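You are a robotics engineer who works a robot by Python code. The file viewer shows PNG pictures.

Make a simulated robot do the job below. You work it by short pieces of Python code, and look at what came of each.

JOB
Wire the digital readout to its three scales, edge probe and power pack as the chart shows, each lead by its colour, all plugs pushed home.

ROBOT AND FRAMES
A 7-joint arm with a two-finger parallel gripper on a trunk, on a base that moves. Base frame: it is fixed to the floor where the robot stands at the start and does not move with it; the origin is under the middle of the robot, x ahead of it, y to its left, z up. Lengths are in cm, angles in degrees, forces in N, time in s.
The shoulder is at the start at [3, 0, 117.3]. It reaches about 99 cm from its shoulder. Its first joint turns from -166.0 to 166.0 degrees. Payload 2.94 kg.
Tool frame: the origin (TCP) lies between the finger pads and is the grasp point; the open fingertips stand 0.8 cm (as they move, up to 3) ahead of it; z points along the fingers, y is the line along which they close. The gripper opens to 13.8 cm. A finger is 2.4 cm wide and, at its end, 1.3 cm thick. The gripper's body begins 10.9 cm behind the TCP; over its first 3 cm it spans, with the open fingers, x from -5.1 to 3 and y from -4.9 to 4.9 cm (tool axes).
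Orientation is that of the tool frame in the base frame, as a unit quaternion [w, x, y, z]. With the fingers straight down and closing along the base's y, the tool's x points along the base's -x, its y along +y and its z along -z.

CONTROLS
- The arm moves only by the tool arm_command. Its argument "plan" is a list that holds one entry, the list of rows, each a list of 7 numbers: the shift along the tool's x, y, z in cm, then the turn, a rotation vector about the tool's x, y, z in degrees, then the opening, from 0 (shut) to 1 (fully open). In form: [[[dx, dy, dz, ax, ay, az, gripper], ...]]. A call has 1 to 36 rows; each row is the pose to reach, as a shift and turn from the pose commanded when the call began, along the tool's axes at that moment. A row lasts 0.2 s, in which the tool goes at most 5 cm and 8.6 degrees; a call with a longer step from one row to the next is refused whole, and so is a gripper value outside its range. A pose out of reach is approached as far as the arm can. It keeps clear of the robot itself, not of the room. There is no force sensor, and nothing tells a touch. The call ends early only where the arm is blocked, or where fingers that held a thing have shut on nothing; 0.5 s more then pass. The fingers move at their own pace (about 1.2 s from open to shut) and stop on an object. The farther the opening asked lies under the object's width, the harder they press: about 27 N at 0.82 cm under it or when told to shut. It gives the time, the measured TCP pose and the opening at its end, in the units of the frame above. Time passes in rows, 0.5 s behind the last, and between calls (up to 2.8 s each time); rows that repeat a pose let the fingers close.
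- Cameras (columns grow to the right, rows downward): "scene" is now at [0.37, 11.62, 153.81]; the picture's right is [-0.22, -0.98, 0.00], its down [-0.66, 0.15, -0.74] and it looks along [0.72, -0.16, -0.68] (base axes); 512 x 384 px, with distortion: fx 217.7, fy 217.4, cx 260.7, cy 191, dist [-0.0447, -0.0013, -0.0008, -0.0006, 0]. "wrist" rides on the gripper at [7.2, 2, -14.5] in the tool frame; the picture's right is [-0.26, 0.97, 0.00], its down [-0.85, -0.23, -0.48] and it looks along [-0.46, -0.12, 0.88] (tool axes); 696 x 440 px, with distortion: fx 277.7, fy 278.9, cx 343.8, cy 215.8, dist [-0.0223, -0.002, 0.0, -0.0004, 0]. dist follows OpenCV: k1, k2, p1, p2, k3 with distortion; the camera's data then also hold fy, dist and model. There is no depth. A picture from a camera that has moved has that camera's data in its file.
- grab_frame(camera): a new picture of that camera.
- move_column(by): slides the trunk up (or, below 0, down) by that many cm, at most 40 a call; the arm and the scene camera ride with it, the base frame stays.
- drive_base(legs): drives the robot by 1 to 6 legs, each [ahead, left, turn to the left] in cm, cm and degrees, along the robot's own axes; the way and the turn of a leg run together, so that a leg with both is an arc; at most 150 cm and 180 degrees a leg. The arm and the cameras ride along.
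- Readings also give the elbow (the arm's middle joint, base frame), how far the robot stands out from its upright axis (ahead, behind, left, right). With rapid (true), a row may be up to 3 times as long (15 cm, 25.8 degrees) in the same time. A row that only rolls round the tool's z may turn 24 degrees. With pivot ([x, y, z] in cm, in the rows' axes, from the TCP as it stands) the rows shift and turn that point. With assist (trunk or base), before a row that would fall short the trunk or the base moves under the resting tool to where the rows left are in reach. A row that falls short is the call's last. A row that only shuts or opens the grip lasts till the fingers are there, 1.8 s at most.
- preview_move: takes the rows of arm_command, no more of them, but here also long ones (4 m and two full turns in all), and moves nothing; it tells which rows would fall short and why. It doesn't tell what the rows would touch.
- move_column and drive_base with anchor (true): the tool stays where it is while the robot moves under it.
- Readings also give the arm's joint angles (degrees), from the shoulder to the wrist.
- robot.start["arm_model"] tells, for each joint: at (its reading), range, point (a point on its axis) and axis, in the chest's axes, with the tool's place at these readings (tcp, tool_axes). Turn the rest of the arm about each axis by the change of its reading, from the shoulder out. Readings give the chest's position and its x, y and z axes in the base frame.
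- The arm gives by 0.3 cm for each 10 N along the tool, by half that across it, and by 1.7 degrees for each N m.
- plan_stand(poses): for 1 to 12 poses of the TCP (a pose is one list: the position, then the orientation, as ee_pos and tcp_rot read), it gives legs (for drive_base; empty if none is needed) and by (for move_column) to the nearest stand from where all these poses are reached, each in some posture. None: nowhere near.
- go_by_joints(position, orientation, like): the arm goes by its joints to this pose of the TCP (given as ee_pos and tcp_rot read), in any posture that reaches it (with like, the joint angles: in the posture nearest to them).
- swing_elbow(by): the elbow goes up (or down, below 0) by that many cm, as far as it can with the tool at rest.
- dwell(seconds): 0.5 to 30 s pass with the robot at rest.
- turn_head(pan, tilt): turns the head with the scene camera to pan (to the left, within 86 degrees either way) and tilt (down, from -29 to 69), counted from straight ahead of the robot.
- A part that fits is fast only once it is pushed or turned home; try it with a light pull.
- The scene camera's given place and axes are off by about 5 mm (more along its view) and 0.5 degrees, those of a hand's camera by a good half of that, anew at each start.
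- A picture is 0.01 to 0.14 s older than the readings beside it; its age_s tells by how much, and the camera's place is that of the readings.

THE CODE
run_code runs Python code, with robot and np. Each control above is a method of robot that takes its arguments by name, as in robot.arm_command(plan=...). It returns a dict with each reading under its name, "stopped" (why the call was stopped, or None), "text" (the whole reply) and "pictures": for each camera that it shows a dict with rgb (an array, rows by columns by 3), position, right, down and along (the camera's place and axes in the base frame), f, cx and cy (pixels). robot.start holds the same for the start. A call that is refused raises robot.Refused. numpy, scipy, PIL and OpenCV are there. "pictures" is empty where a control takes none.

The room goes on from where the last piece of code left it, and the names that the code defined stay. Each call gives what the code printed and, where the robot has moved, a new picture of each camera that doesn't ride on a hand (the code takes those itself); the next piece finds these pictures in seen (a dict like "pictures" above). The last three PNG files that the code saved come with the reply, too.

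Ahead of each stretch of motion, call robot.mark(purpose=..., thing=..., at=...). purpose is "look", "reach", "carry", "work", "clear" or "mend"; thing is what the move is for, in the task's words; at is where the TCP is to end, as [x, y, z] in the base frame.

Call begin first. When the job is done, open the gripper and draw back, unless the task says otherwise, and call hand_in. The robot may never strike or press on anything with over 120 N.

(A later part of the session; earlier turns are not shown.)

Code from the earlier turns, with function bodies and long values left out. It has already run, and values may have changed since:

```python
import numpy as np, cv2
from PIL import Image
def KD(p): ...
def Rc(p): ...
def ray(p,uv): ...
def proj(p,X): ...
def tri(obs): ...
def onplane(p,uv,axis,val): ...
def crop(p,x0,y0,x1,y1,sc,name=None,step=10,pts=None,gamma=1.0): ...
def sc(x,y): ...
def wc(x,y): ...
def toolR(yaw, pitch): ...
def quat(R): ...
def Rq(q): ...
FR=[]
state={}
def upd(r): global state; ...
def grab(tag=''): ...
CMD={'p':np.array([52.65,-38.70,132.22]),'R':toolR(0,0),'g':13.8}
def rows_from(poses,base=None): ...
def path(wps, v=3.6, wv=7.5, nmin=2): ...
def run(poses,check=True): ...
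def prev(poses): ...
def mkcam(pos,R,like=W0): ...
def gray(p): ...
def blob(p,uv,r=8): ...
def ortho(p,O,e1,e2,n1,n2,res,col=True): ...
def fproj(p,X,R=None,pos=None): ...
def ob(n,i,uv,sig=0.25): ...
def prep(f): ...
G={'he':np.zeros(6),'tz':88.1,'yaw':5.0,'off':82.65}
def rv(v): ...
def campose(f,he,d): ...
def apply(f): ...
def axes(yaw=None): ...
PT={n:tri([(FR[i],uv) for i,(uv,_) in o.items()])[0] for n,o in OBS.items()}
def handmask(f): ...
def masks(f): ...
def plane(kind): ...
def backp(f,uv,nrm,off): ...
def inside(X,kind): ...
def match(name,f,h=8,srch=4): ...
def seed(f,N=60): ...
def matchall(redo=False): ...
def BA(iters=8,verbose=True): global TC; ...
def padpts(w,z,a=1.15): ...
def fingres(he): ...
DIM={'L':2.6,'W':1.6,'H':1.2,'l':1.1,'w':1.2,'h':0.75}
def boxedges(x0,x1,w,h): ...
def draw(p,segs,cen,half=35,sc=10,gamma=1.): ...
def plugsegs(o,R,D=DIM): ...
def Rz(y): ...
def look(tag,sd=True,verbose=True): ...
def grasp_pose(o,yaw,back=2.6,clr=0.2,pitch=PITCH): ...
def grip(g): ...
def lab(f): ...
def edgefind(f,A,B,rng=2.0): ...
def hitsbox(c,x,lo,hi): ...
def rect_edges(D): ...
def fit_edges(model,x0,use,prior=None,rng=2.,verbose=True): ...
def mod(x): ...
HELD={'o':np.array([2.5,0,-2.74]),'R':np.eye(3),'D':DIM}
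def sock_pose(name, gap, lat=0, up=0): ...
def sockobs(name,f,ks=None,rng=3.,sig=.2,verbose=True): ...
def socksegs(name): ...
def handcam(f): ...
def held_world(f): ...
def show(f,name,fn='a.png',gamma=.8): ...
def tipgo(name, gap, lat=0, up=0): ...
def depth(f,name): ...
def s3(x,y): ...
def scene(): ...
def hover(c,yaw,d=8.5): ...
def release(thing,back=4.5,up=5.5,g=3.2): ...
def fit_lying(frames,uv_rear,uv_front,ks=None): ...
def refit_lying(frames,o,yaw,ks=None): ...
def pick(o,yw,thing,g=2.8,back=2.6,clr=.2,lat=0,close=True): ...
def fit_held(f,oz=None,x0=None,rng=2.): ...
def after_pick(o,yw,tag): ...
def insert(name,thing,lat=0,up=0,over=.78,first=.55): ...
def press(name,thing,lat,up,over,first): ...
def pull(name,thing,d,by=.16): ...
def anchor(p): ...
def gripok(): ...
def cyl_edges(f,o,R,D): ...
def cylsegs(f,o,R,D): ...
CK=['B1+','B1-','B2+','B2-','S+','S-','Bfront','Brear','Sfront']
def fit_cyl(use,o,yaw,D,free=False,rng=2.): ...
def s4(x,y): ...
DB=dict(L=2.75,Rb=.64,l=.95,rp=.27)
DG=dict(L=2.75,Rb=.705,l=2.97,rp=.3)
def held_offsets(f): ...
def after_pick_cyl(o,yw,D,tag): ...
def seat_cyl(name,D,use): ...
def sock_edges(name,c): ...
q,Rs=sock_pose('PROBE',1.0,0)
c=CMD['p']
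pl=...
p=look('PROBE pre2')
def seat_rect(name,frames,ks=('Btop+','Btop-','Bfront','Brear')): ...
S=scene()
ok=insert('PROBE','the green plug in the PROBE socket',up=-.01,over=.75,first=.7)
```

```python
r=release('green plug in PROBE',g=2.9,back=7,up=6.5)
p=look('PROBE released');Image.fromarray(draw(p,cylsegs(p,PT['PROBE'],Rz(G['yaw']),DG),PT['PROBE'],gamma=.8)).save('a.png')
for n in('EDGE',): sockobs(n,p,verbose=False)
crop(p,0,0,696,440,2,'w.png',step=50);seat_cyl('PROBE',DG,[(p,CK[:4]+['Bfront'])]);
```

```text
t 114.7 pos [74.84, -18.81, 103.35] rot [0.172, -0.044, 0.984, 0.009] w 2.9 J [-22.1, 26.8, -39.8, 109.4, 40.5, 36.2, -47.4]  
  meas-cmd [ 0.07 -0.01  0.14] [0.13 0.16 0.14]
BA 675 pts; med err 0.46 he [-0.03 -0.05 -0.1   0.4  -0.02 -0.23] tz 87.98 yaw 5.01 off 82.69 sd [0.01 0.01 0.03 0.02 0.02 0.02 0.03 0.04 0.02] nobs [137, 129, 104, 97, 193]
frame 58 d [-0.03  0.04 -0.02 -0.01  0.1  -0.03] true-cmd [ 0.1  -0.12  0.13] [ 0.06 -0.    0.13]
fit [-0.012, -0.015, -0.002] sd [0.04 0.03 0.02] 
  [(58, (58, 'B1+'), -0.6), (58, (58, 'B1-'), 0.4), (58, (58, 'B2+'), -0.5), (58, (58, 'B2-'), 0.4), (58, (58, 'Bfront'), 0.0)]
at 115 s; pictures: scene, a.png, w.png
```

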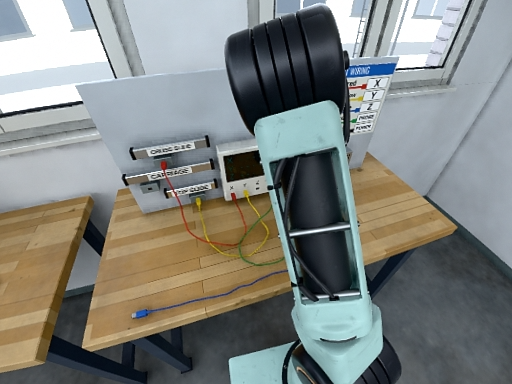

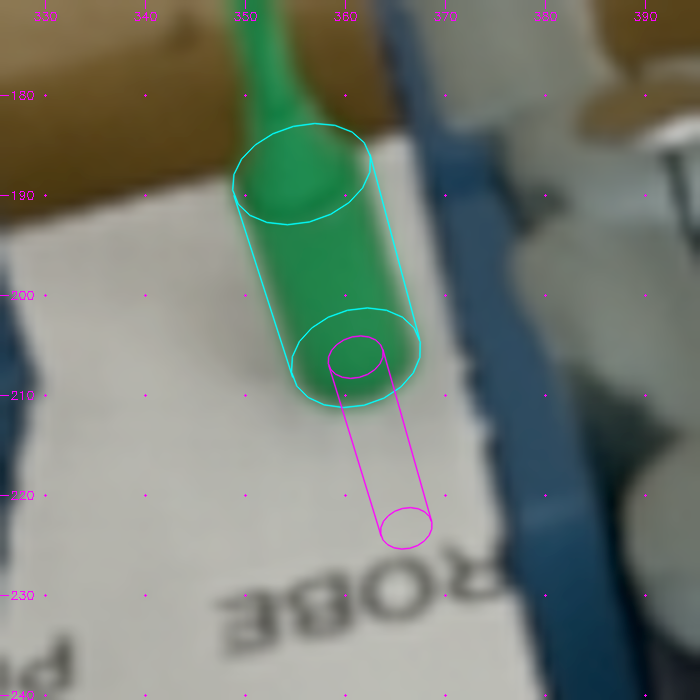

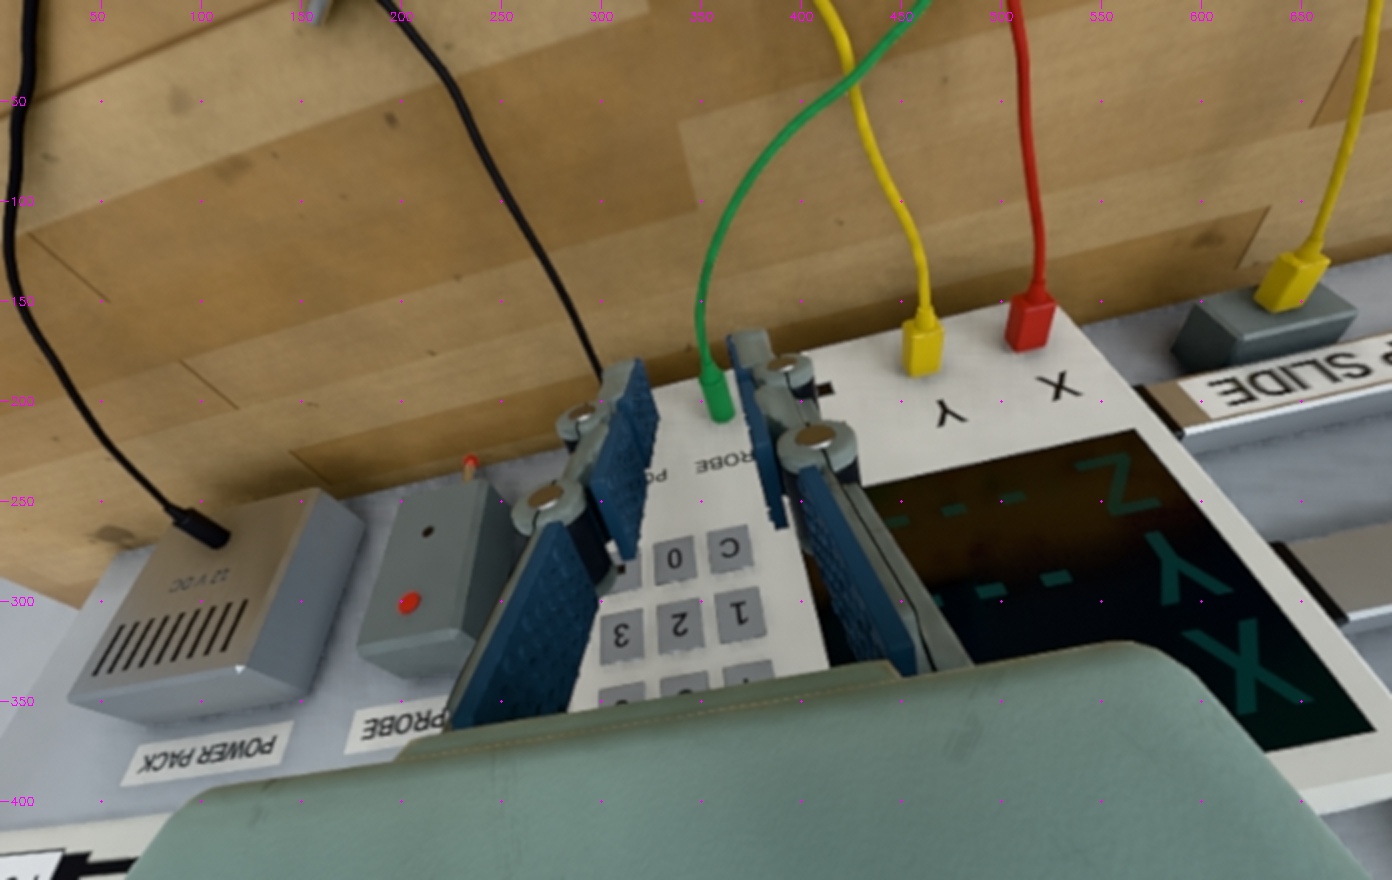

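```python
p=FR[-1];z=G['tz']+.68
a=onplane(p,(161.3,0),2,z);b=onplane(p,(157.3,12),2,z);yw=np.degrees(np.arctan2(*(b-a)[[1,0]]));print(a,b,yw)
yw=float(np.clip(yw,-65,-40))
c=b-Rz(yw)[:,0]*3.4
anchor(p);q,Rg=hover(c,yw,8.5)
robot.mark(purpose='reach',thing='green lead, second plug',at=grasp_pose(b-Rz(yw)[:,0]*3,yw)[0].tolist())
pl=path([(q,Rg,2.9)])
if 'every row' in prev(pl):
    r=run(pl);p=look('greenR hover')
    crop(p,0,0,696,440,2,'w.png',step=50)
    Image.fromarray(draw(p,[],c,half=55,gamma=.7)).save('a.png')
```

```text
[ 65.3  -29.73  88.66] [ 65.92 -30.45  88.66] -49.74110758922648
10 every row is in reach
t 117.7 pos [61.77, -25.54, 96.58] rot [0.158, 0.413, 0.894, -0.072] w 2.9 J [-41.2, 31.4, -60.3, 131.6, 46.5, 20.6, -4.1]  
  meas-cmd [-0.07  0.1  -0.06] [ 0.07 -0.08  0.17]
BA 690 pts; med err 0.46 he [-0.03 -0.05 -0.1   0.4  -0.02 -0.23] tz 87.98 yaw 5.01 off 82.69 sd [0.01 0.01 0.03 0.02 0.02 0.02 0.03 0.04 0.02] nobs [129, 104, 97, 194, 98]
frame 59 d [ 0.03  0.07 -0.03 -0.08 -0.05  0.02] true-cmd [-0.2   0.01 -0.02] [ 0.02 -0.16  0.23]
at 118 s; pictures: scene, w.png, a.png
```

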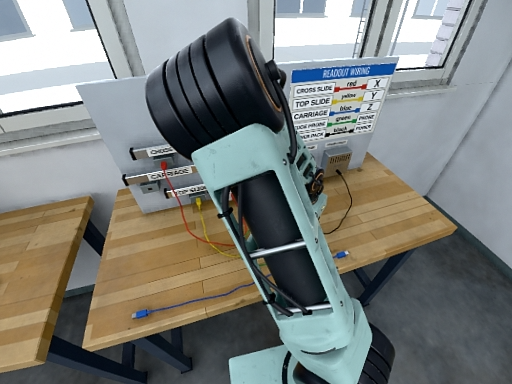

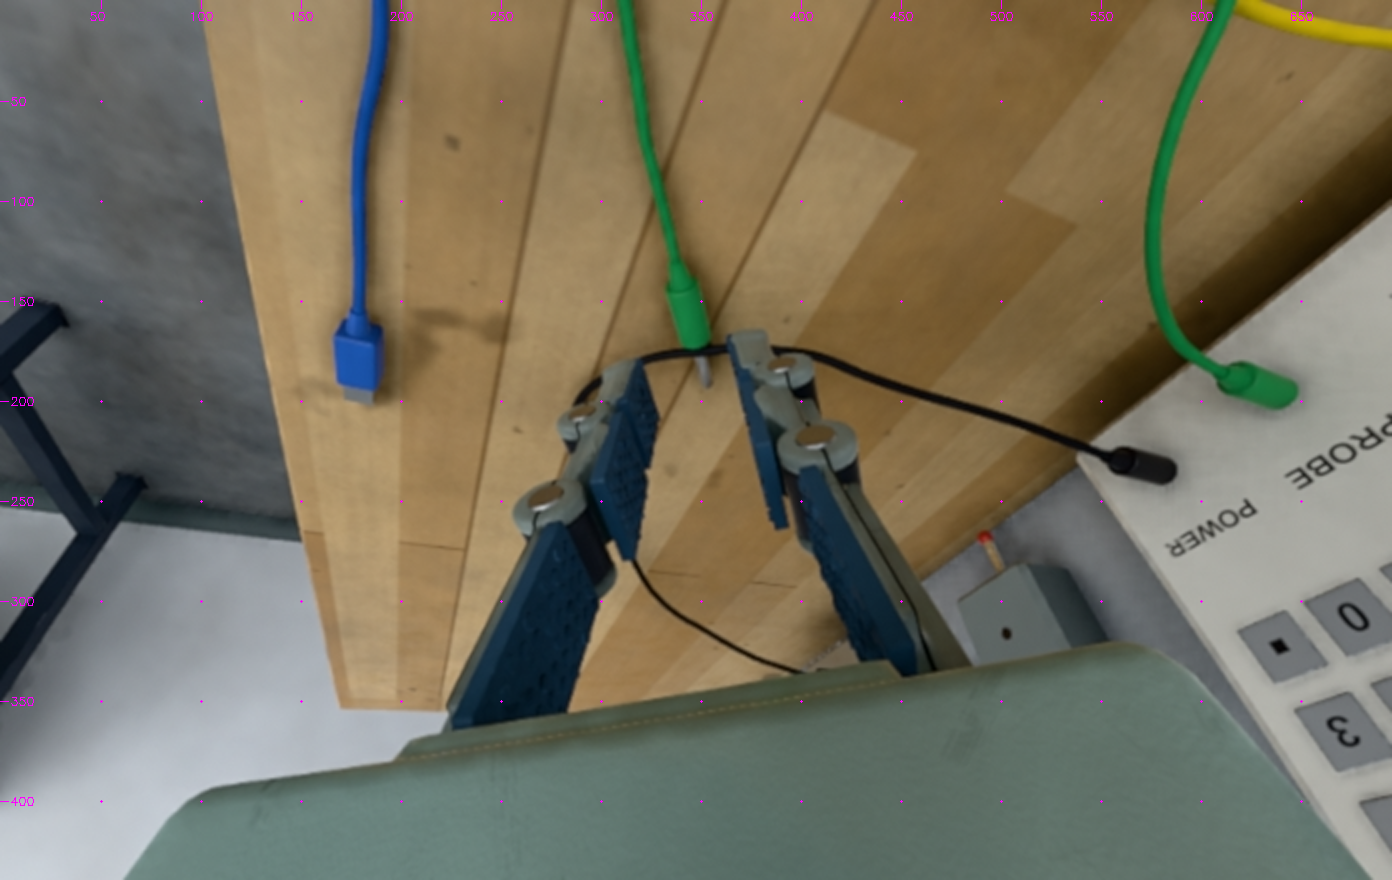

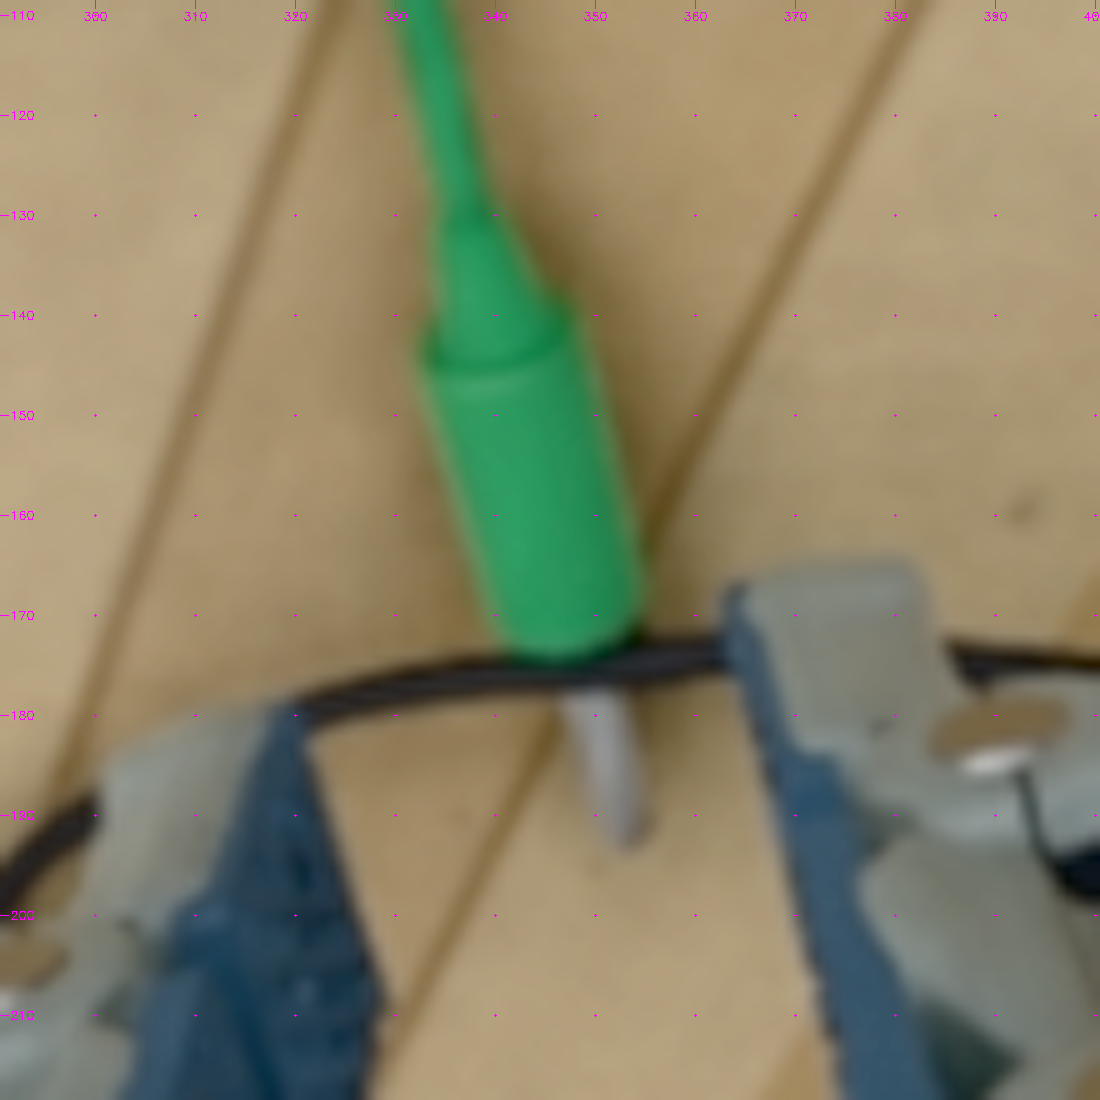

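```python
p=FR[59];DG['Rb']=.68;z=G['tz']+DG['Rb']
a=onplane(p,(340.5,142.3),2,z);b=onplane(p,(347.3,169.7),2,z)
o,R_,_,yw=fit_cyl([(p,CK[:6]+['Bfront','Brear'])],b,np.degrees(np.arctan2(*(b-a)[[1,0]])),DG)
print('tip',*tri([(FR[58],(157.3,11.5)),(p,(353.2,192))]))
print([ (R_.T@(onplane(p,uv,2,G['tz']+h)-o)).round(2).tolist() for uv,h in[((322,179.3),.8),((335,176.5),1.05),((361,174),1.15),((387,174.3),.9)]])
Image.fromarray(np.hstack([draw(p,cylsegs(p,o,R_,DG),o),draw(FR[58],cylsegs(FR[58],o,R_,DG),o+R_[:,0]*3)])).save('a.png')
```

```text
fit [64.014, -28.26, -51.646, 0.0, 0.0, 2.75, 0.68, 2.95, 0.3] sd [0.03 0.03 1.22 0.   0.   0.   0.   0.   0.  ] 
  [(59, (59, 'B1+'), 0.28), (59, (59, 'B1-'), -0.32), (59, (59, 'B2+'), 0.38), (59, (59, 'B2-'), -0.32), (59, (59, 'S+'), -0.8), (59, (59, 'S-'), 0.7), (59, (59, 'Bfront'), 0.0)]
tip [ 65.9  -30.55  88.48] [-0.54 -0.01  0.66 -0.48]
[[0.41, -2.41, 0.12], [0.22, -1.19, 0.37], [0.49, 1.08, 0.47], [1.39, 3.34, 0.22]]
at 118 s; pictures: a.png
```

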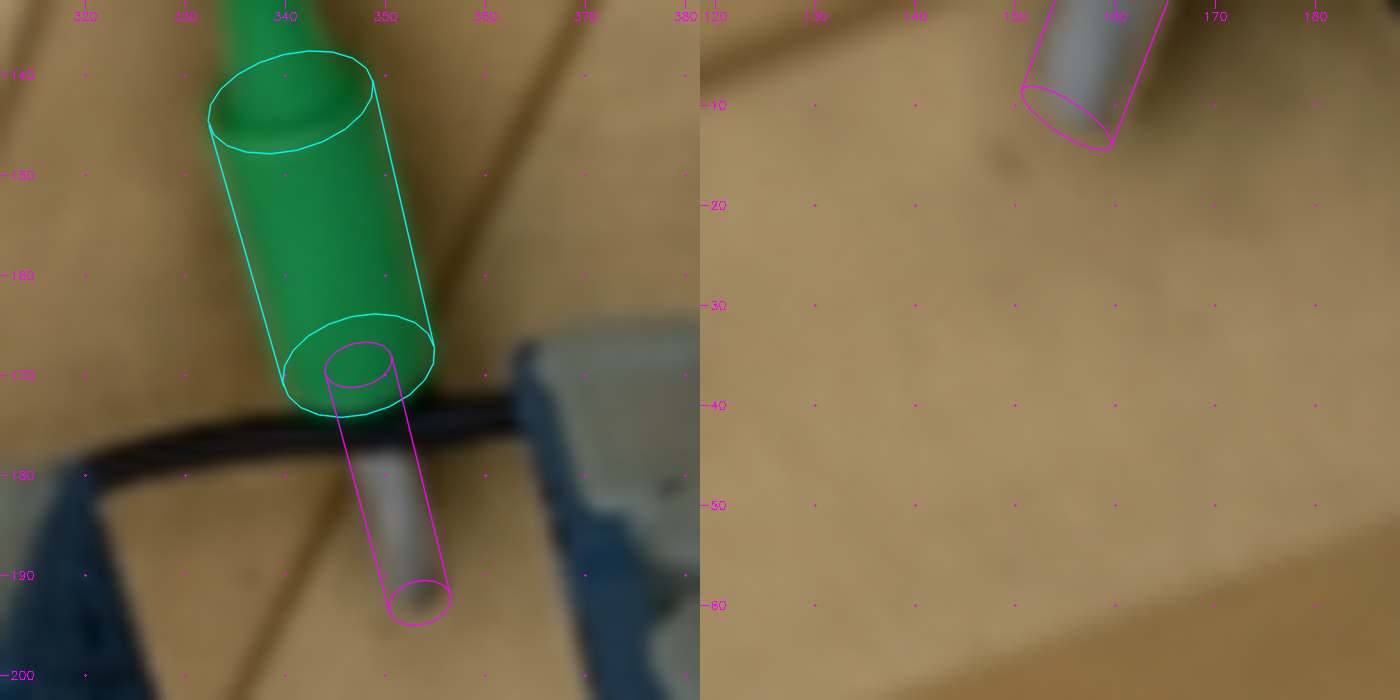

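```python
r=pick(o,yw,'green lead, second plug',g=2.6,back=2.68,clr=.12)
p=after_pick_cyl(o,yw,DG,'greenR held');show(p,None,'h.png',gamma=.7)
if 1.25<state['gripper_width']<1.55:
    anchor(p);c=CMD['p']
    robot.mark(purpose='carry',thing='green plug from under the black cable to the EDGE PROBE socket',at=sock_pose('EDGE',1.0)[0].tolist())
    r=run(path([(c-Rz(yw)[:,0]*1.+[0,0,.3],None,None),(c-Rz(yw)[:,0]*5+[0,0,.8],None,None)],v=2))
    p=look('greenR drawn');held_offsets(p);show(p,None,gamma=.7);crop(p,0,0,696,440,2,'w.png',step=50)
```

```text
t 119.8 pos [62.48, -26.08, 91.23] rot [0.157, 0.428, 0.887, -0.076] w 1.38 J [-28.1, 35.9, -44.8, 130.1, 55.4, 13.0, -9.3]  
  meas-cmd [ 0.13  0.08 -0.1 ] [-0.08 -0.03  0.12]
BA 709 pts; med err 0.46 he [-0.02 -0.06 -0.1   0.39 -0.02 -0.23] tz 87.98 yaw 5.00 off 82.69 sd [0.01 0.01 0.03 0.02 0.02 0.02 0.03 0.04 0.02] nobs [104, 97, 195, 116, 78]
frame 60 d [-0.12  0.14 -0.08  0.01  0.04  0.04] true-cmd [ 0.04 -0.02 -0.04] [-0.13  0.05  0.05]
from bench pose [ 2.64 -0.02 -2.64]
edge offsets px {'B1-': -0.3, 'B2-': 0.0, 'S-': -1.2, 'S+': None, 'Brear': -0.3, 'Bfront': 0.1, 'Sfront': None}
t 121.1 pos [59.42, -22.11, 92.2] rot [0.157, 0.43, 0.886, -0.076] w 1.38 J [-39.1, 32.7, -49.7, 136.7, 54.0, 11.5, -3.4]  
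  meas-cmd [0.13 0.14 0.11] [-0.06 -0.07 -0.13]
BA 724 pts; med err 0.46 he [-0.02 -0.05 -0.11  0.39 -0.02 -0.23] tz 87.99 yaw 5.00 off 82.69 sd [0.01 0.01 0.03 0.02 0.02 0.02 0.03 0.04 0.02] nobs [97, 196, 125, 84, 78]
frame 61 d [ 0.06  0.03 -0.08  0.02 -0.05  0.05] true-cmd [ 0.1  -0.01  0.08] [-0.19 -0.03  0.03]
edge offsets px {'B1-': -0.2, 'B2-': -0.1, 'S-': -1.4, 'S+': None, 'Brear': -0.4, 'Bfront': -0.5, 'Sfront': None}
at 121 s; pictures: scene, h.png, a.png, w.png
```

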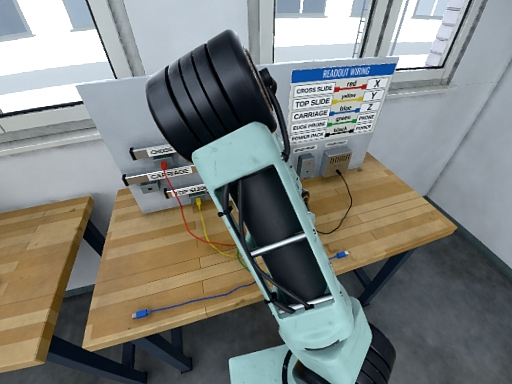

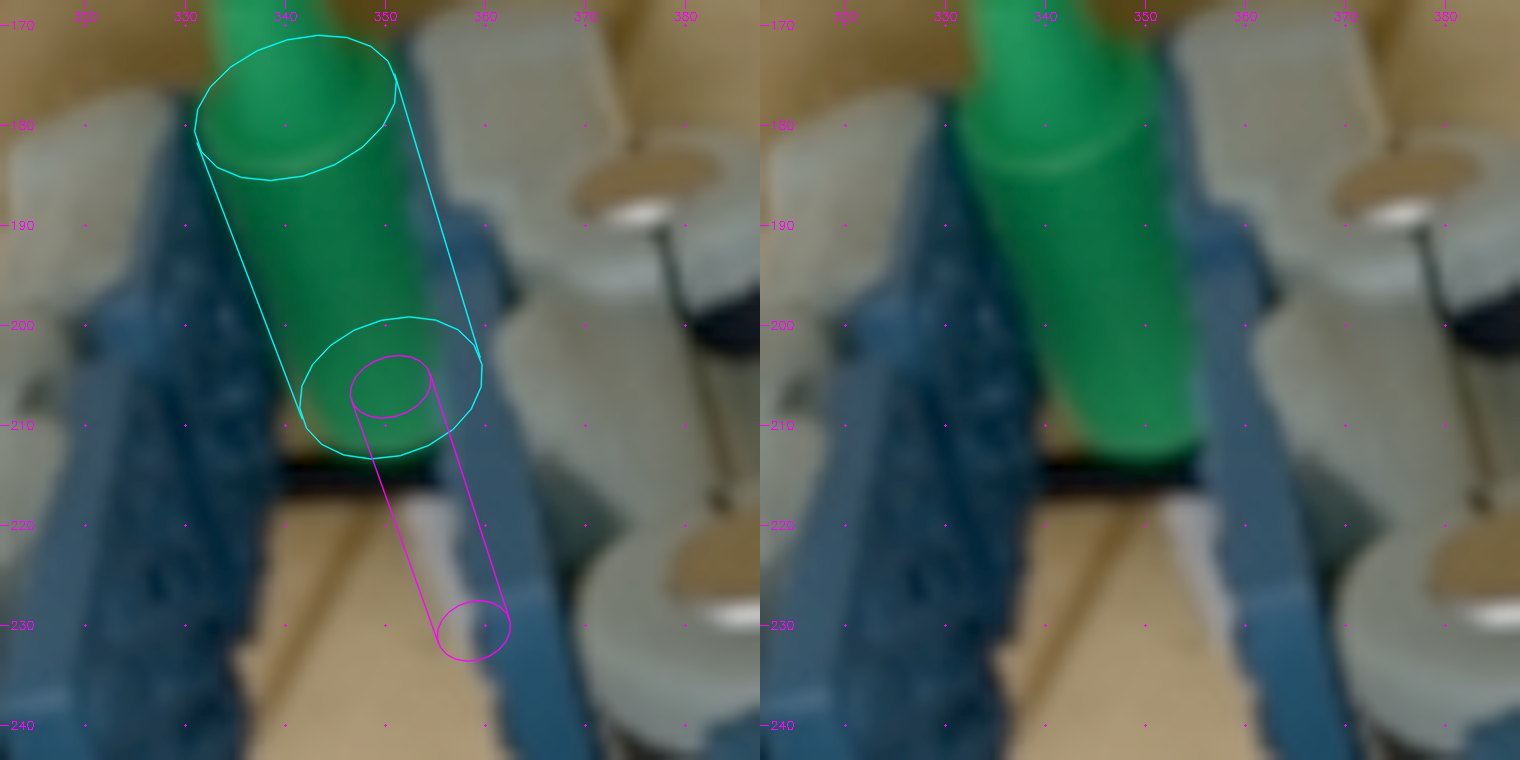

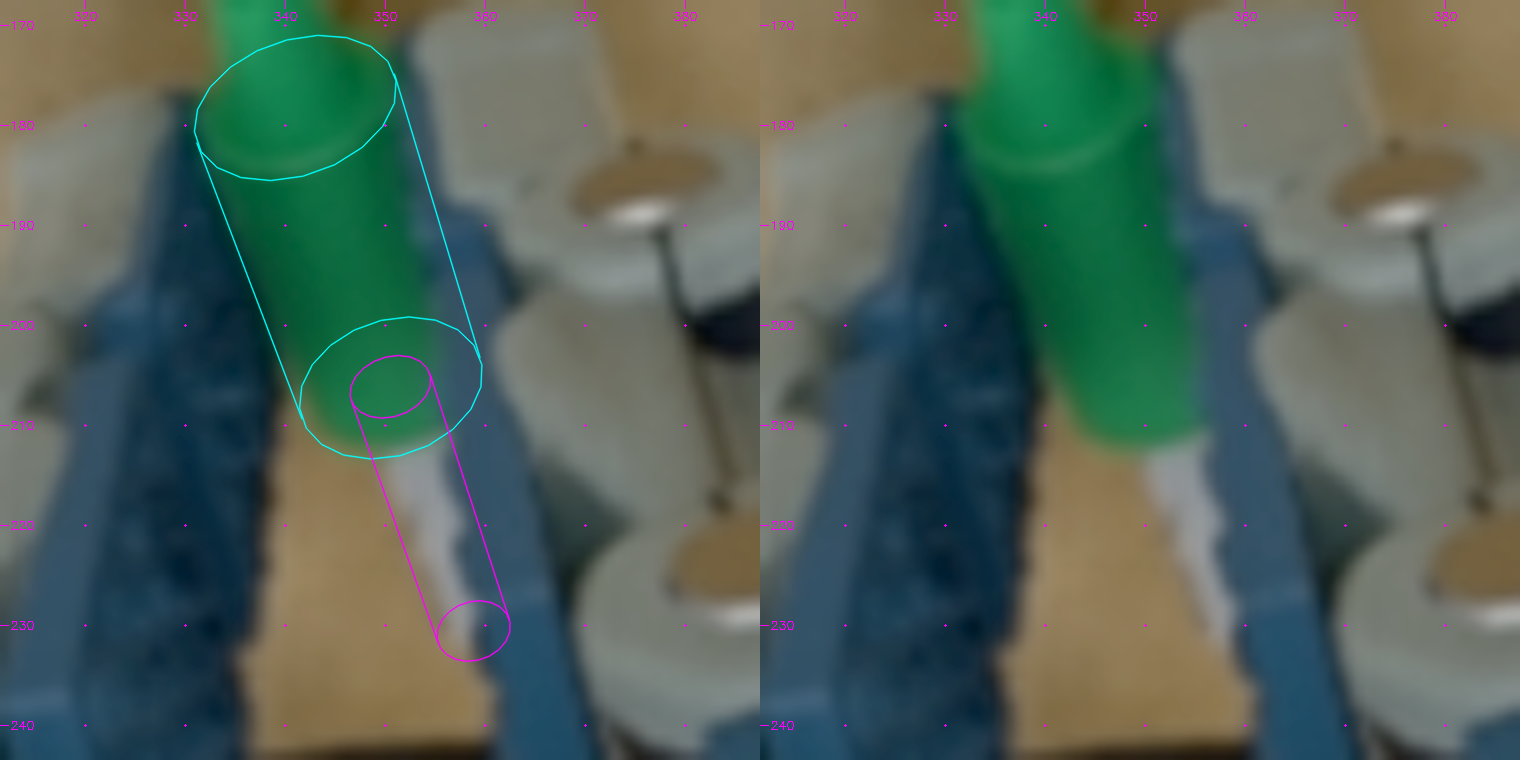

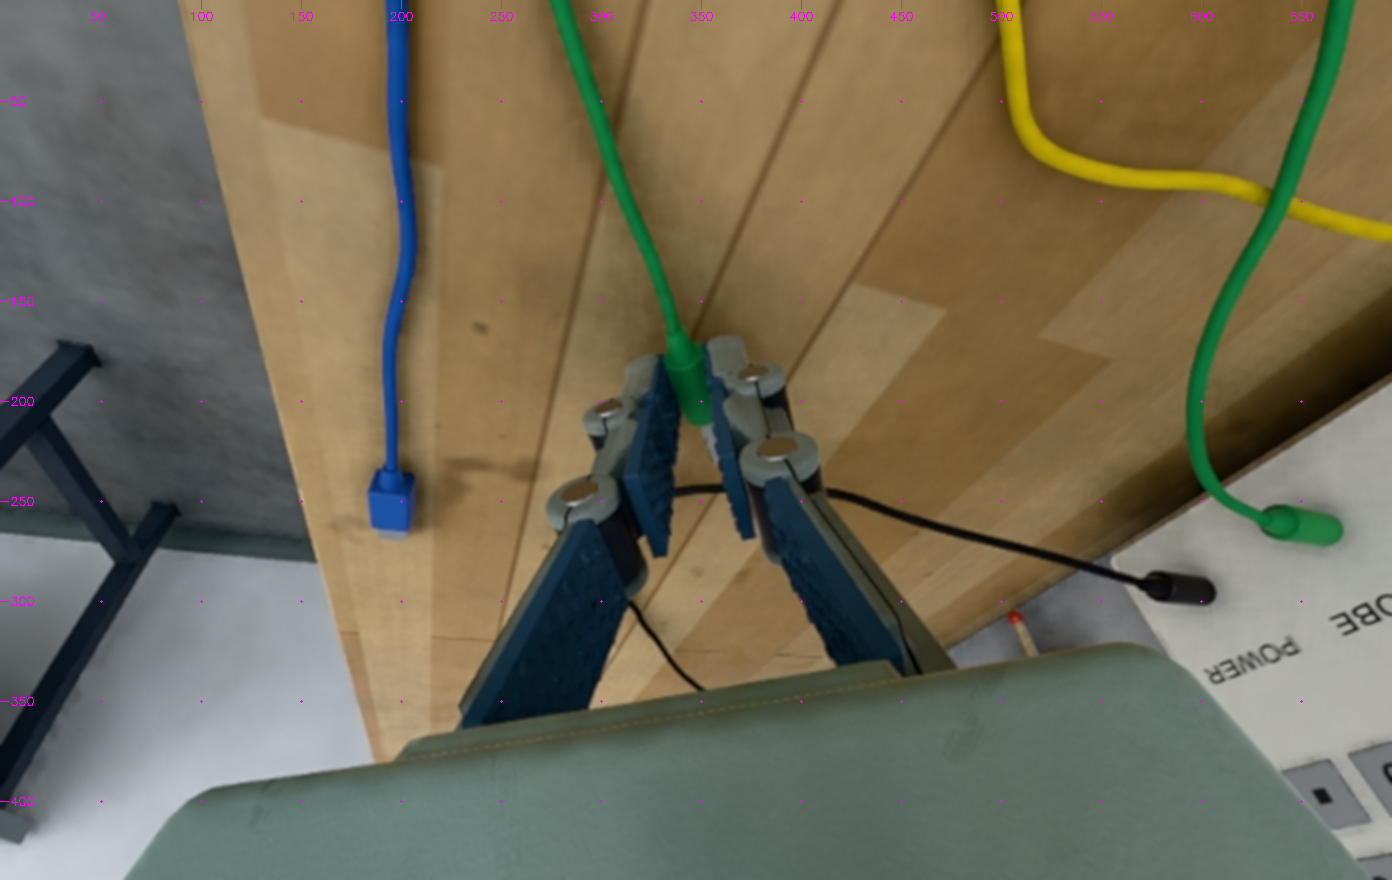

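```python
HELD['o'][:]=[2.61,.07,-2.64];held_offsets(FR[-1])
anchor(FR[-1]);q,Rs=sock_pose('EDGE',1.0,0)
c=CMD['p']
pl=path([(c+[.3,-.3,4],toolR(-48,20),None),([73,-33,100.5],toolR(-5,20),None),(q,Rs,None)])
if 'every row' in prev(pl):
    r=run(pl); p=look('EDGE pre')
    crop(p,0,0,696,440,2,'w.png',step=50);held_offsets(p);show(p,'EDGE',gamma=.7)
```

```text
edge offsets px {'B1-': 0.5, 'B2-': 0.6, 'S-': -0.8, 'S+': None, 'Brear': 0.0, 'Bfront': -0.2, 'Sfront': None}
12 every row is in reach
t 124.0 pos [80.99, -36.06, 99.01] rot [0.175, -0.043, 0.984, 0.008] w 1.38 J [5.8, 44.6, -31.4, 85.5, 47.2, 45.7, -62.6]  
  meas-cmd [-0.09  0.03 -0.11] [ 0.05 -0.1   0.01]
BA 751 pts; med err 0.46 he [-0.02 -0.06 -0.1   0.39 -0.02 -0.23] tz 87.99 yaw 4.99 off 82.69 sd [0.01 0.01 0.03 0.02 0.02 0.02 0.03 0.04 0.02] nobs [209, 127, 85, 79, 145]
frame 62 d [ 0.09  0.01 -0.02  0.07  0.06  0.02] true-cmd [-0.09 -0.07 -0.04] [-0.03 -0.18  0.02]
edge offsets px {'B1-': 0.3, 'B2-': 0.6, 'S-': -0.6, 'S+': None, 'Brear': -0.1, 'Bfront': 0.1, 'Sfront': None}
tip rel. socket (in, left, up) [-1.08 -0.06 -0.02] ang [-0.05 -0.18  0.03]
at 124 s; pictures: scene, w.png, a.png
```

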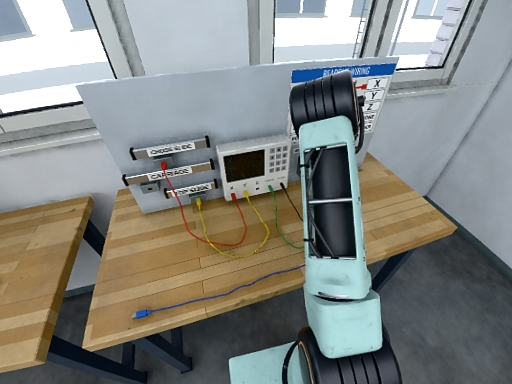

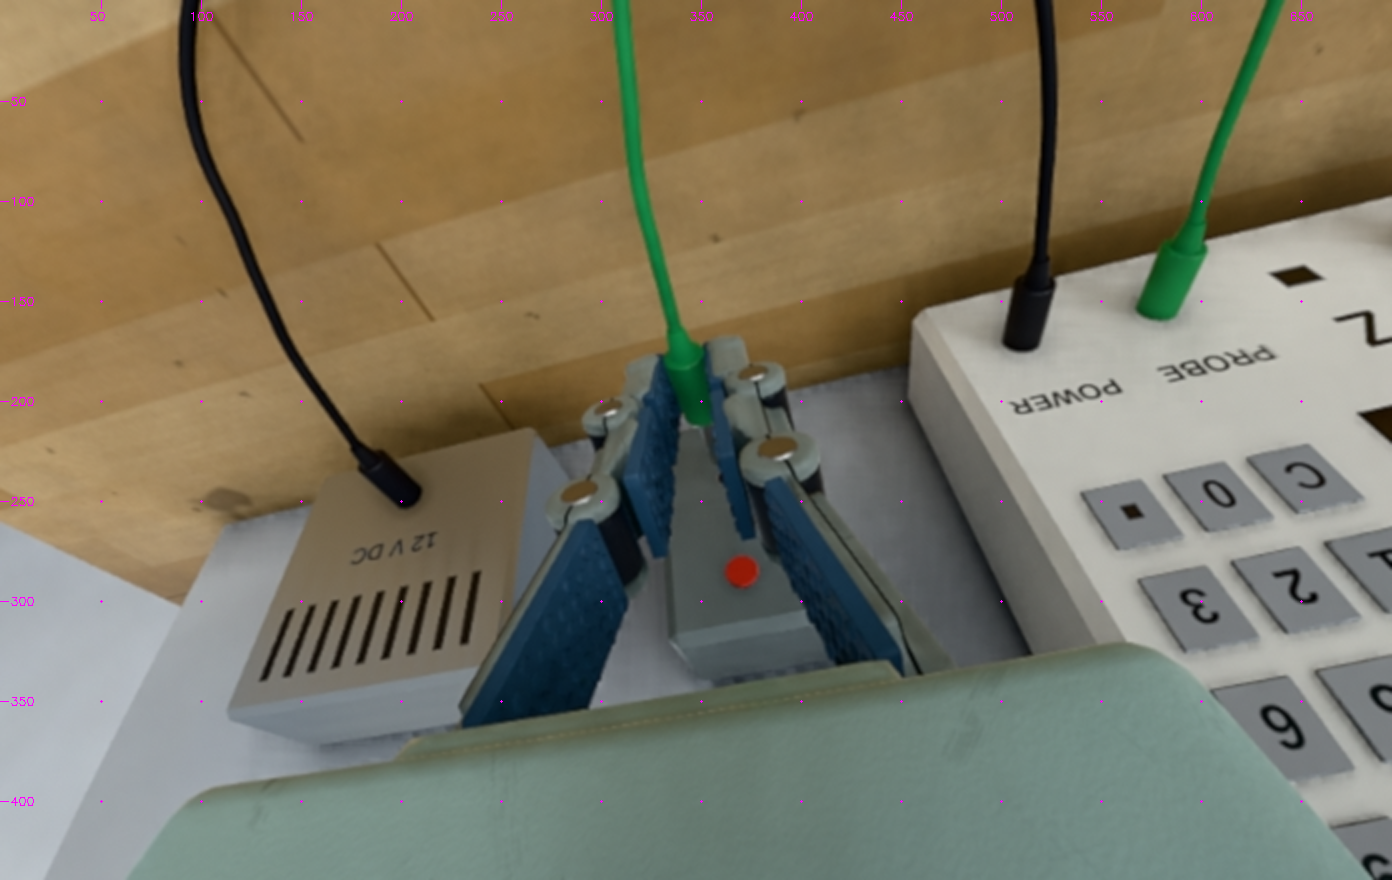

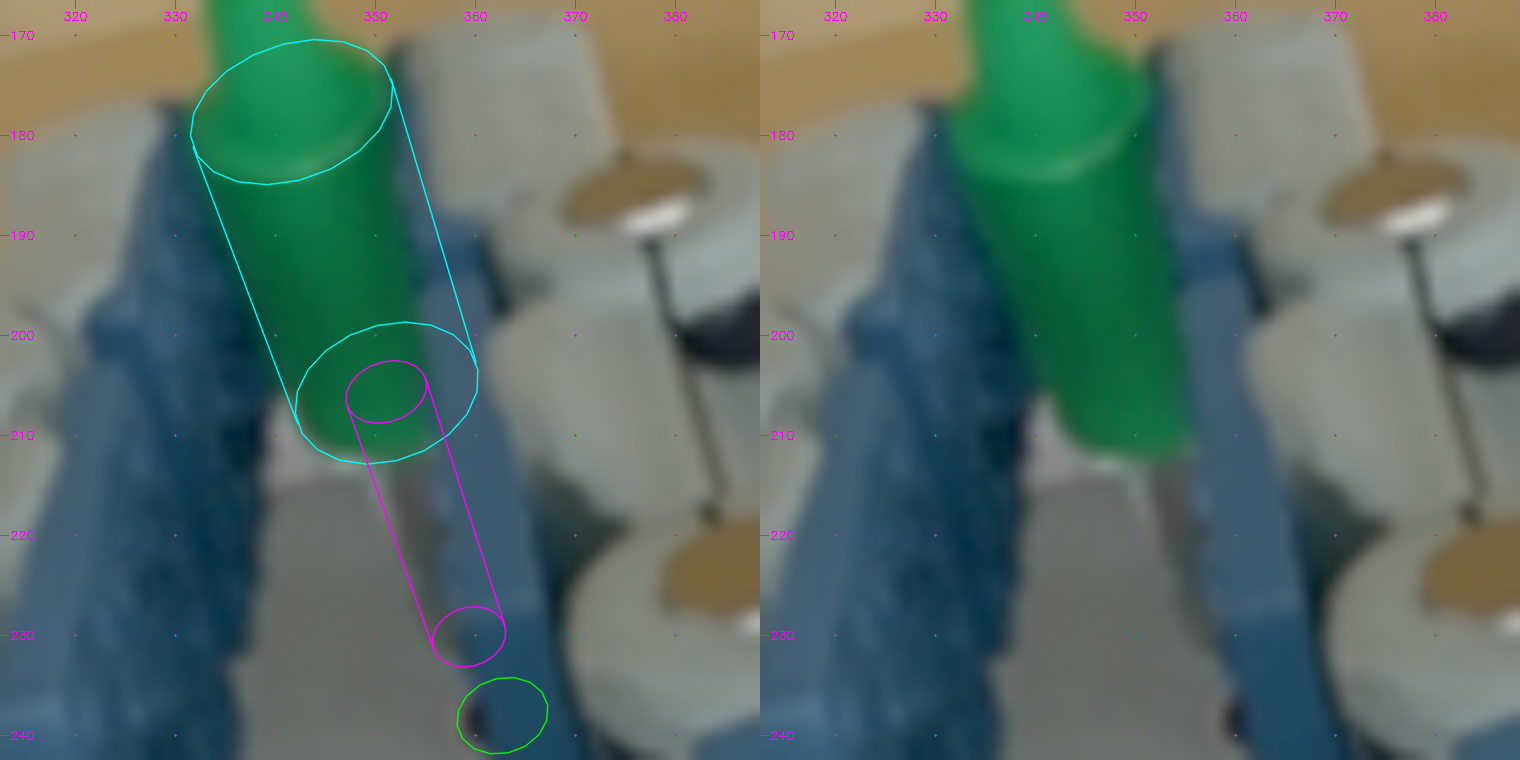

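```python
p=look('EDGE pre2',sd=False);sockobs('Z',p);BA(3,False);HELD['o'][1]=.05;print(depth(p,'EDGE'))
ok=insert('EDGE','the green plug in the EDGE PROBE socket',lat=.01,up=0,over=.78,first=.7);print(ok)
```

```text
BA 757 pts; med err 0.46 he [-0.03 -0.06 -0.1   0.39 -0.02 -0.23] tz 87.98 yaw 4.98 off 82.69 sd [0.01 0.01 0.03 0.02 0.02 0.02 0.03 0.04 0.02] nobs [127, 85, 79, 151, 148]
frame 63 d [ 0.09  0.01 -0.02  0.07  0.05  0.03] true-cmd [-0.09 -0.07 -0.04] [-0.03 -0.19  0.02]
fit [0.005, -0.005] sd [0.02 0.02] 
  [(63, 'top', 0.0), (63, 'bot', 0.0), (63, '-', 0.0), (63, '+', 0.0)]
[-1.08 -0.08 -0.02]
t 125.1 pos [82.88, -35.77, 99.01] rot [0.175, -0.042, 0.984, 0.007] w 1.38 J [5.4, 46.8, -31.6, 81.3, 46.4, 47.1, -59.5]  
  meas-cmd [ 0.11  0.15 -0.11] [-0.04 -0.1  -0.12]
frame 64 d [ 0.04 -0.08 -0.04  0.06  0.06 -0.08] true-cmd [0.06 0.05 0.01] [-0.2  -0.03 -0.17]
entered [0.77 0.02 0.01]
edge offsets px {'B1-': 0.0, 'B2-': 0.3, 'S-': None, 'S+': None, 'Brear': -0.1, 'Bfront': 0.0, 'Sfront': None}
t 126.9 pos [85.19, -35.54, 99.04] rot [0.167, -0.043, 0.985, 0.009] w 1.38 J [5.7, 50.6, -31.8, 73.9, 45.0, 50.6, -55.2]  
  meas-cmd [-0.6   0.11 -0.08] [0.12 0.83 0.04]
frame 65 d [-0.15 -0.01 -0.03 -0.01  0.03 -0.02] true-cmd [-0.65 -0.07  0.04] [-0.03  0.68 -0.01]
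pressed [ 3.04 -0.01 -0.03]
edge offsets px {'B1-': 0.1, 'B2-': 0.2, 'S-': None, 'S+': None, 'Brear': 0.0, 'Bfront': 0.0, 'Sfront': None}
t 127.5 pos [85.13, -35.63, 98.96] rot [0.176, -0.043, 0.983, 0.007] w 1.38 J [5.6, 49.6, -31.3, 76.0, 45.7, 48.7, -56.5]  
  meas-cmd [ 0.18  0.11 -0.13] [-0.06 -0.23 -0.  ]
frame 66 d [-0.04  0.03 -0.    0.02  0.08 -0.  ] true-cmd [0.15 0.04 0.  ] [-0.24 -0.22 -0.14]
pulled [ 3.04 -0.01 -0.01]
edge offsets px {'B1-': 0.1, 'B2-': 0.2, 'S-': None, 'S+': None, 'Brear': -0.1, 'Bfront': 0.1, 'Sfront': None}
tip rel. socket (in, left, up) [ 3.04 -0.01 -0.01] ang [-0.26 -0.2  -0.13]
True
at 127 s; pictures: scene, a.png
```

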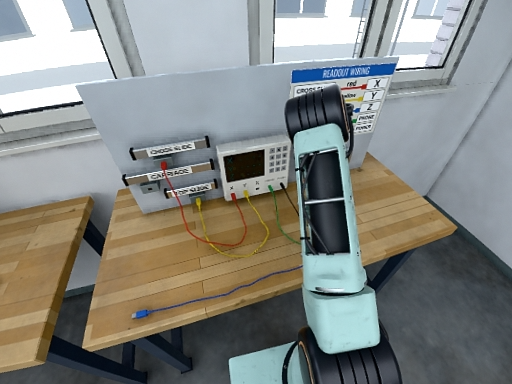

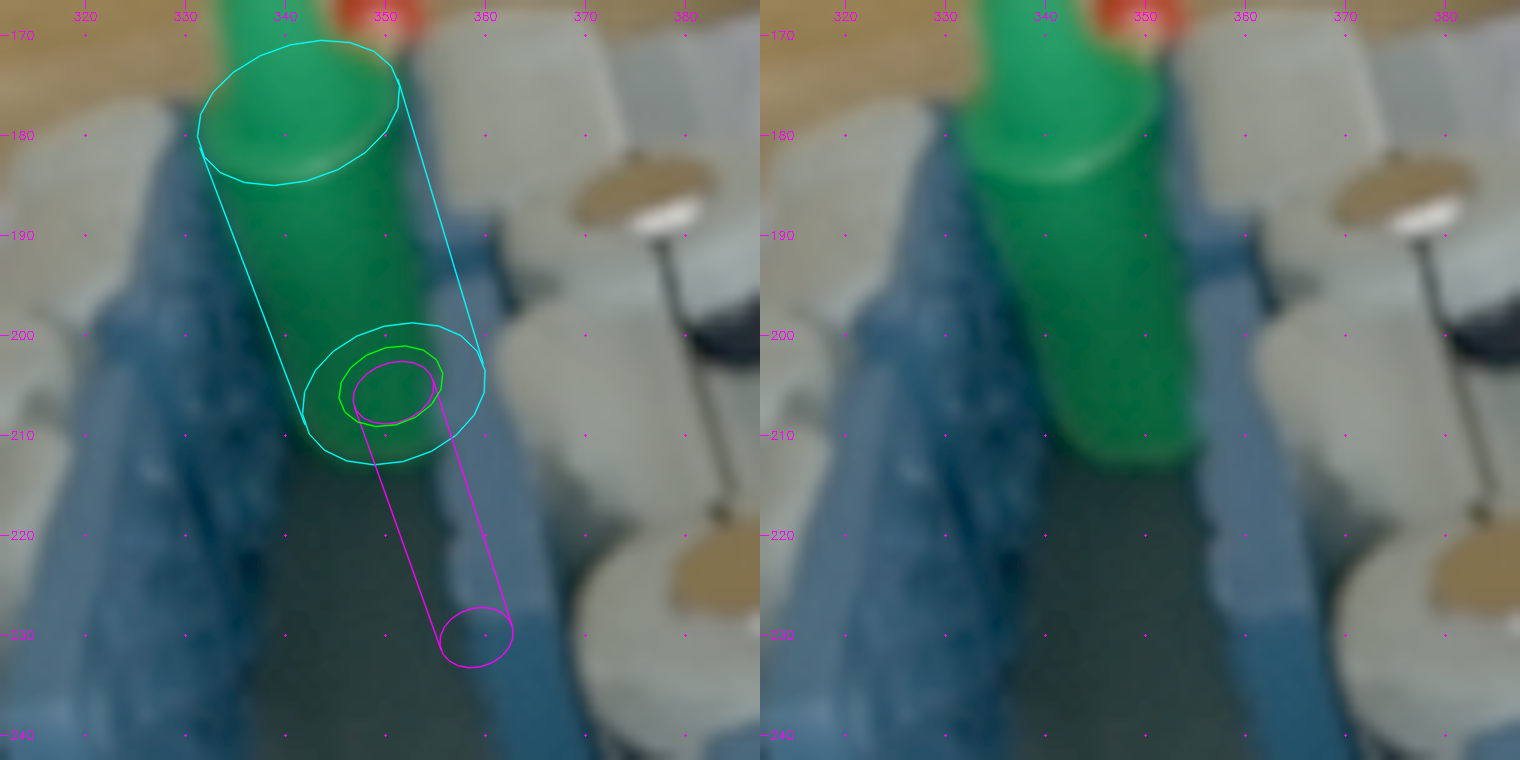

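```python
r=release('green plug in EDGE PROBE',g=2.9,back=6,up=5)
p=look('EDGE released');a=draw(p,cylsegs(p,PT['EDGE'],Rz(G['yaw']),DG),PT['EDGE'],gamma=.8)
for n,D in(('EDGE',DG),('PROBE',DG),('POWER',DB),('PACK',DB)): print(n,end=' ');seat_cyl(n,D,[(p,CK[:4]+['Bfront'])])
o,yw=fit_lying([FR[59]],wc(358,337),wc(358,388))
anchor(p)
q,Rg=hover(o-Rz(yw)[:,0]*1.5,yw,7.5)
robot.mark(purpose='reach',thing='blue lead, first plug',at=grasp_pose(o,yw)[0].tolist())
pl=path([(q,Rg,2.9)])
if 'every row' in prev(pl+[grasp_pose(o,yw)+(2.9,)]):
    r=run(pl);p=look('blueR hover')
    o,yw=refit_lying([p],o,yw)
    crop(p,0,0,696,440,2,'w.png',step=50)
    Image.fromarray(np.hstack([a,draw(p,plugsegs(o,Rz(yw)),o)])).save('a.png')
```

```text
t 129.4 pos [79.09, -36.03, 104.19] rot [0.177, -0.042, 0.983, 0.006] w 2.88 J [4.0, 38.5, -34.3, 87.8, 43.8, 49.0, -60.6]  
  meas-cmd [0.12 0.23 0.1 ] [-0.15 -0.35 -0.14]
BA 783 pts; med err 0.47 he [-0.03 -0.06 -0.11  0.39 -0.01 -0.23] tz 87.99 yaw 4.99 off 82.69 sd [0.01 0.01 0.03 0.01 0.02 0.02 0.03 0.04 0.02] nobs [153, 123, 91, 94, 180]
frame 67 d [-0.03 -0.04  0.07 -0.01  0.01  0.04] true-cmd [ 0.15  0.08 -0.01] [-0.25 -0.37 -0.17]
EDGE fit [0.055, 0.011, 0.001] sd [0.04 0.02 0.02] 
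  [(67, (67, 'B1+'), 0.21), (67, (67, 'B1-'), -0.19), (67, (67, 'B2+'), 0.21), (67, (67, 'B2-'), -0.19), (67, (67, 'Bfront'), -0.0)]
PROBE fit [0.017, -0.016, -0.003] sd [0.03 0.02 0.02] 
  [(67, (67, 'B1+'), -0.19), (67, (67, 'B1-'), 0.11), (67, (67, 'B2+'), -0.19), (67, (67, 'B2-'), 0.21), (67, (67, 'Bfront'), -0.0)]
POWER fit [0.016, -0.022, -0.001] sd [0.04 0.02 0.02] 
  [(67, (67, 'B1+'), 0.03), (67, (67, 'B1-'), -0.17), (67, (67, 'B2+'), 0.03), (67, (67, 'B2-'), 0.03), (67, (67, 'Bfront'), -0.0)]
PACK fit [0.07, 0.024, -0.002] sd [0.04 0.02 0.02] 
  [(67, (67, 'B1+'), 0.11), (67, (67, 'B1-'), 0.01), (67, (67, 'B2+'), 0.11), (67, (67, 'B2-'), -0.19), (67, (67, 'Bfront'), -0.0)]
fit [51.259, -35.799, -86.267] sd [0.01 0.03 0.66] 
  [(59, 'Btop-', 0.01), (59, 'Stop+', -0.11), (59, 'Stop-', 0.09), (59, 'Bfront', -0.23), (59, 'Brear', 0.76), (59, 'Sfront', -0.13)]
15 every row is in reach
t 132.5 pos [50.78, -31.76, 95.77] rot [0.128, 0.672, 0.72, -0.116] w 2.88 J [-44.0, 39.2, -74.3, 139.4, 50.1, 26.2, 18.3]  
  meas-cmd [-0.21 -0.02  0.08] [ 0.12 -0.28  0.27]
BA 795 pts; med err 0.47 he [-0.02 -0.05 -0.11  0.39 -0.01 -0.23] tz 87.99 yaw 4.98 off 82.69 sd [0.01 0.01 0.03 0.01 0.02 0.02 0.03 0.04 0.02] nobs [123, 91, 94, 182, 95]
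frame 68 d [ 0.06  0.05  0.   -0.15 -0.16 -0.01] true-cmd [-0.16  0.03  0.13] [-0.01 -0.17  0.09]
fit [51.255, -35.805, -86.168] sd [0.01 0.03 0.78] 
  [(68, 'Btop+', 0.26), (68, 'Btop-', -0.24), (68, 'Stop+', -0.06), (68, 'Stop-', 0.05), (68, 'Bfront', -0.18), (68, 'Brear', 0.91), (68, 'Sfront', -0.18)]
at 132 s; pictures: scene, w.png, a.png
```

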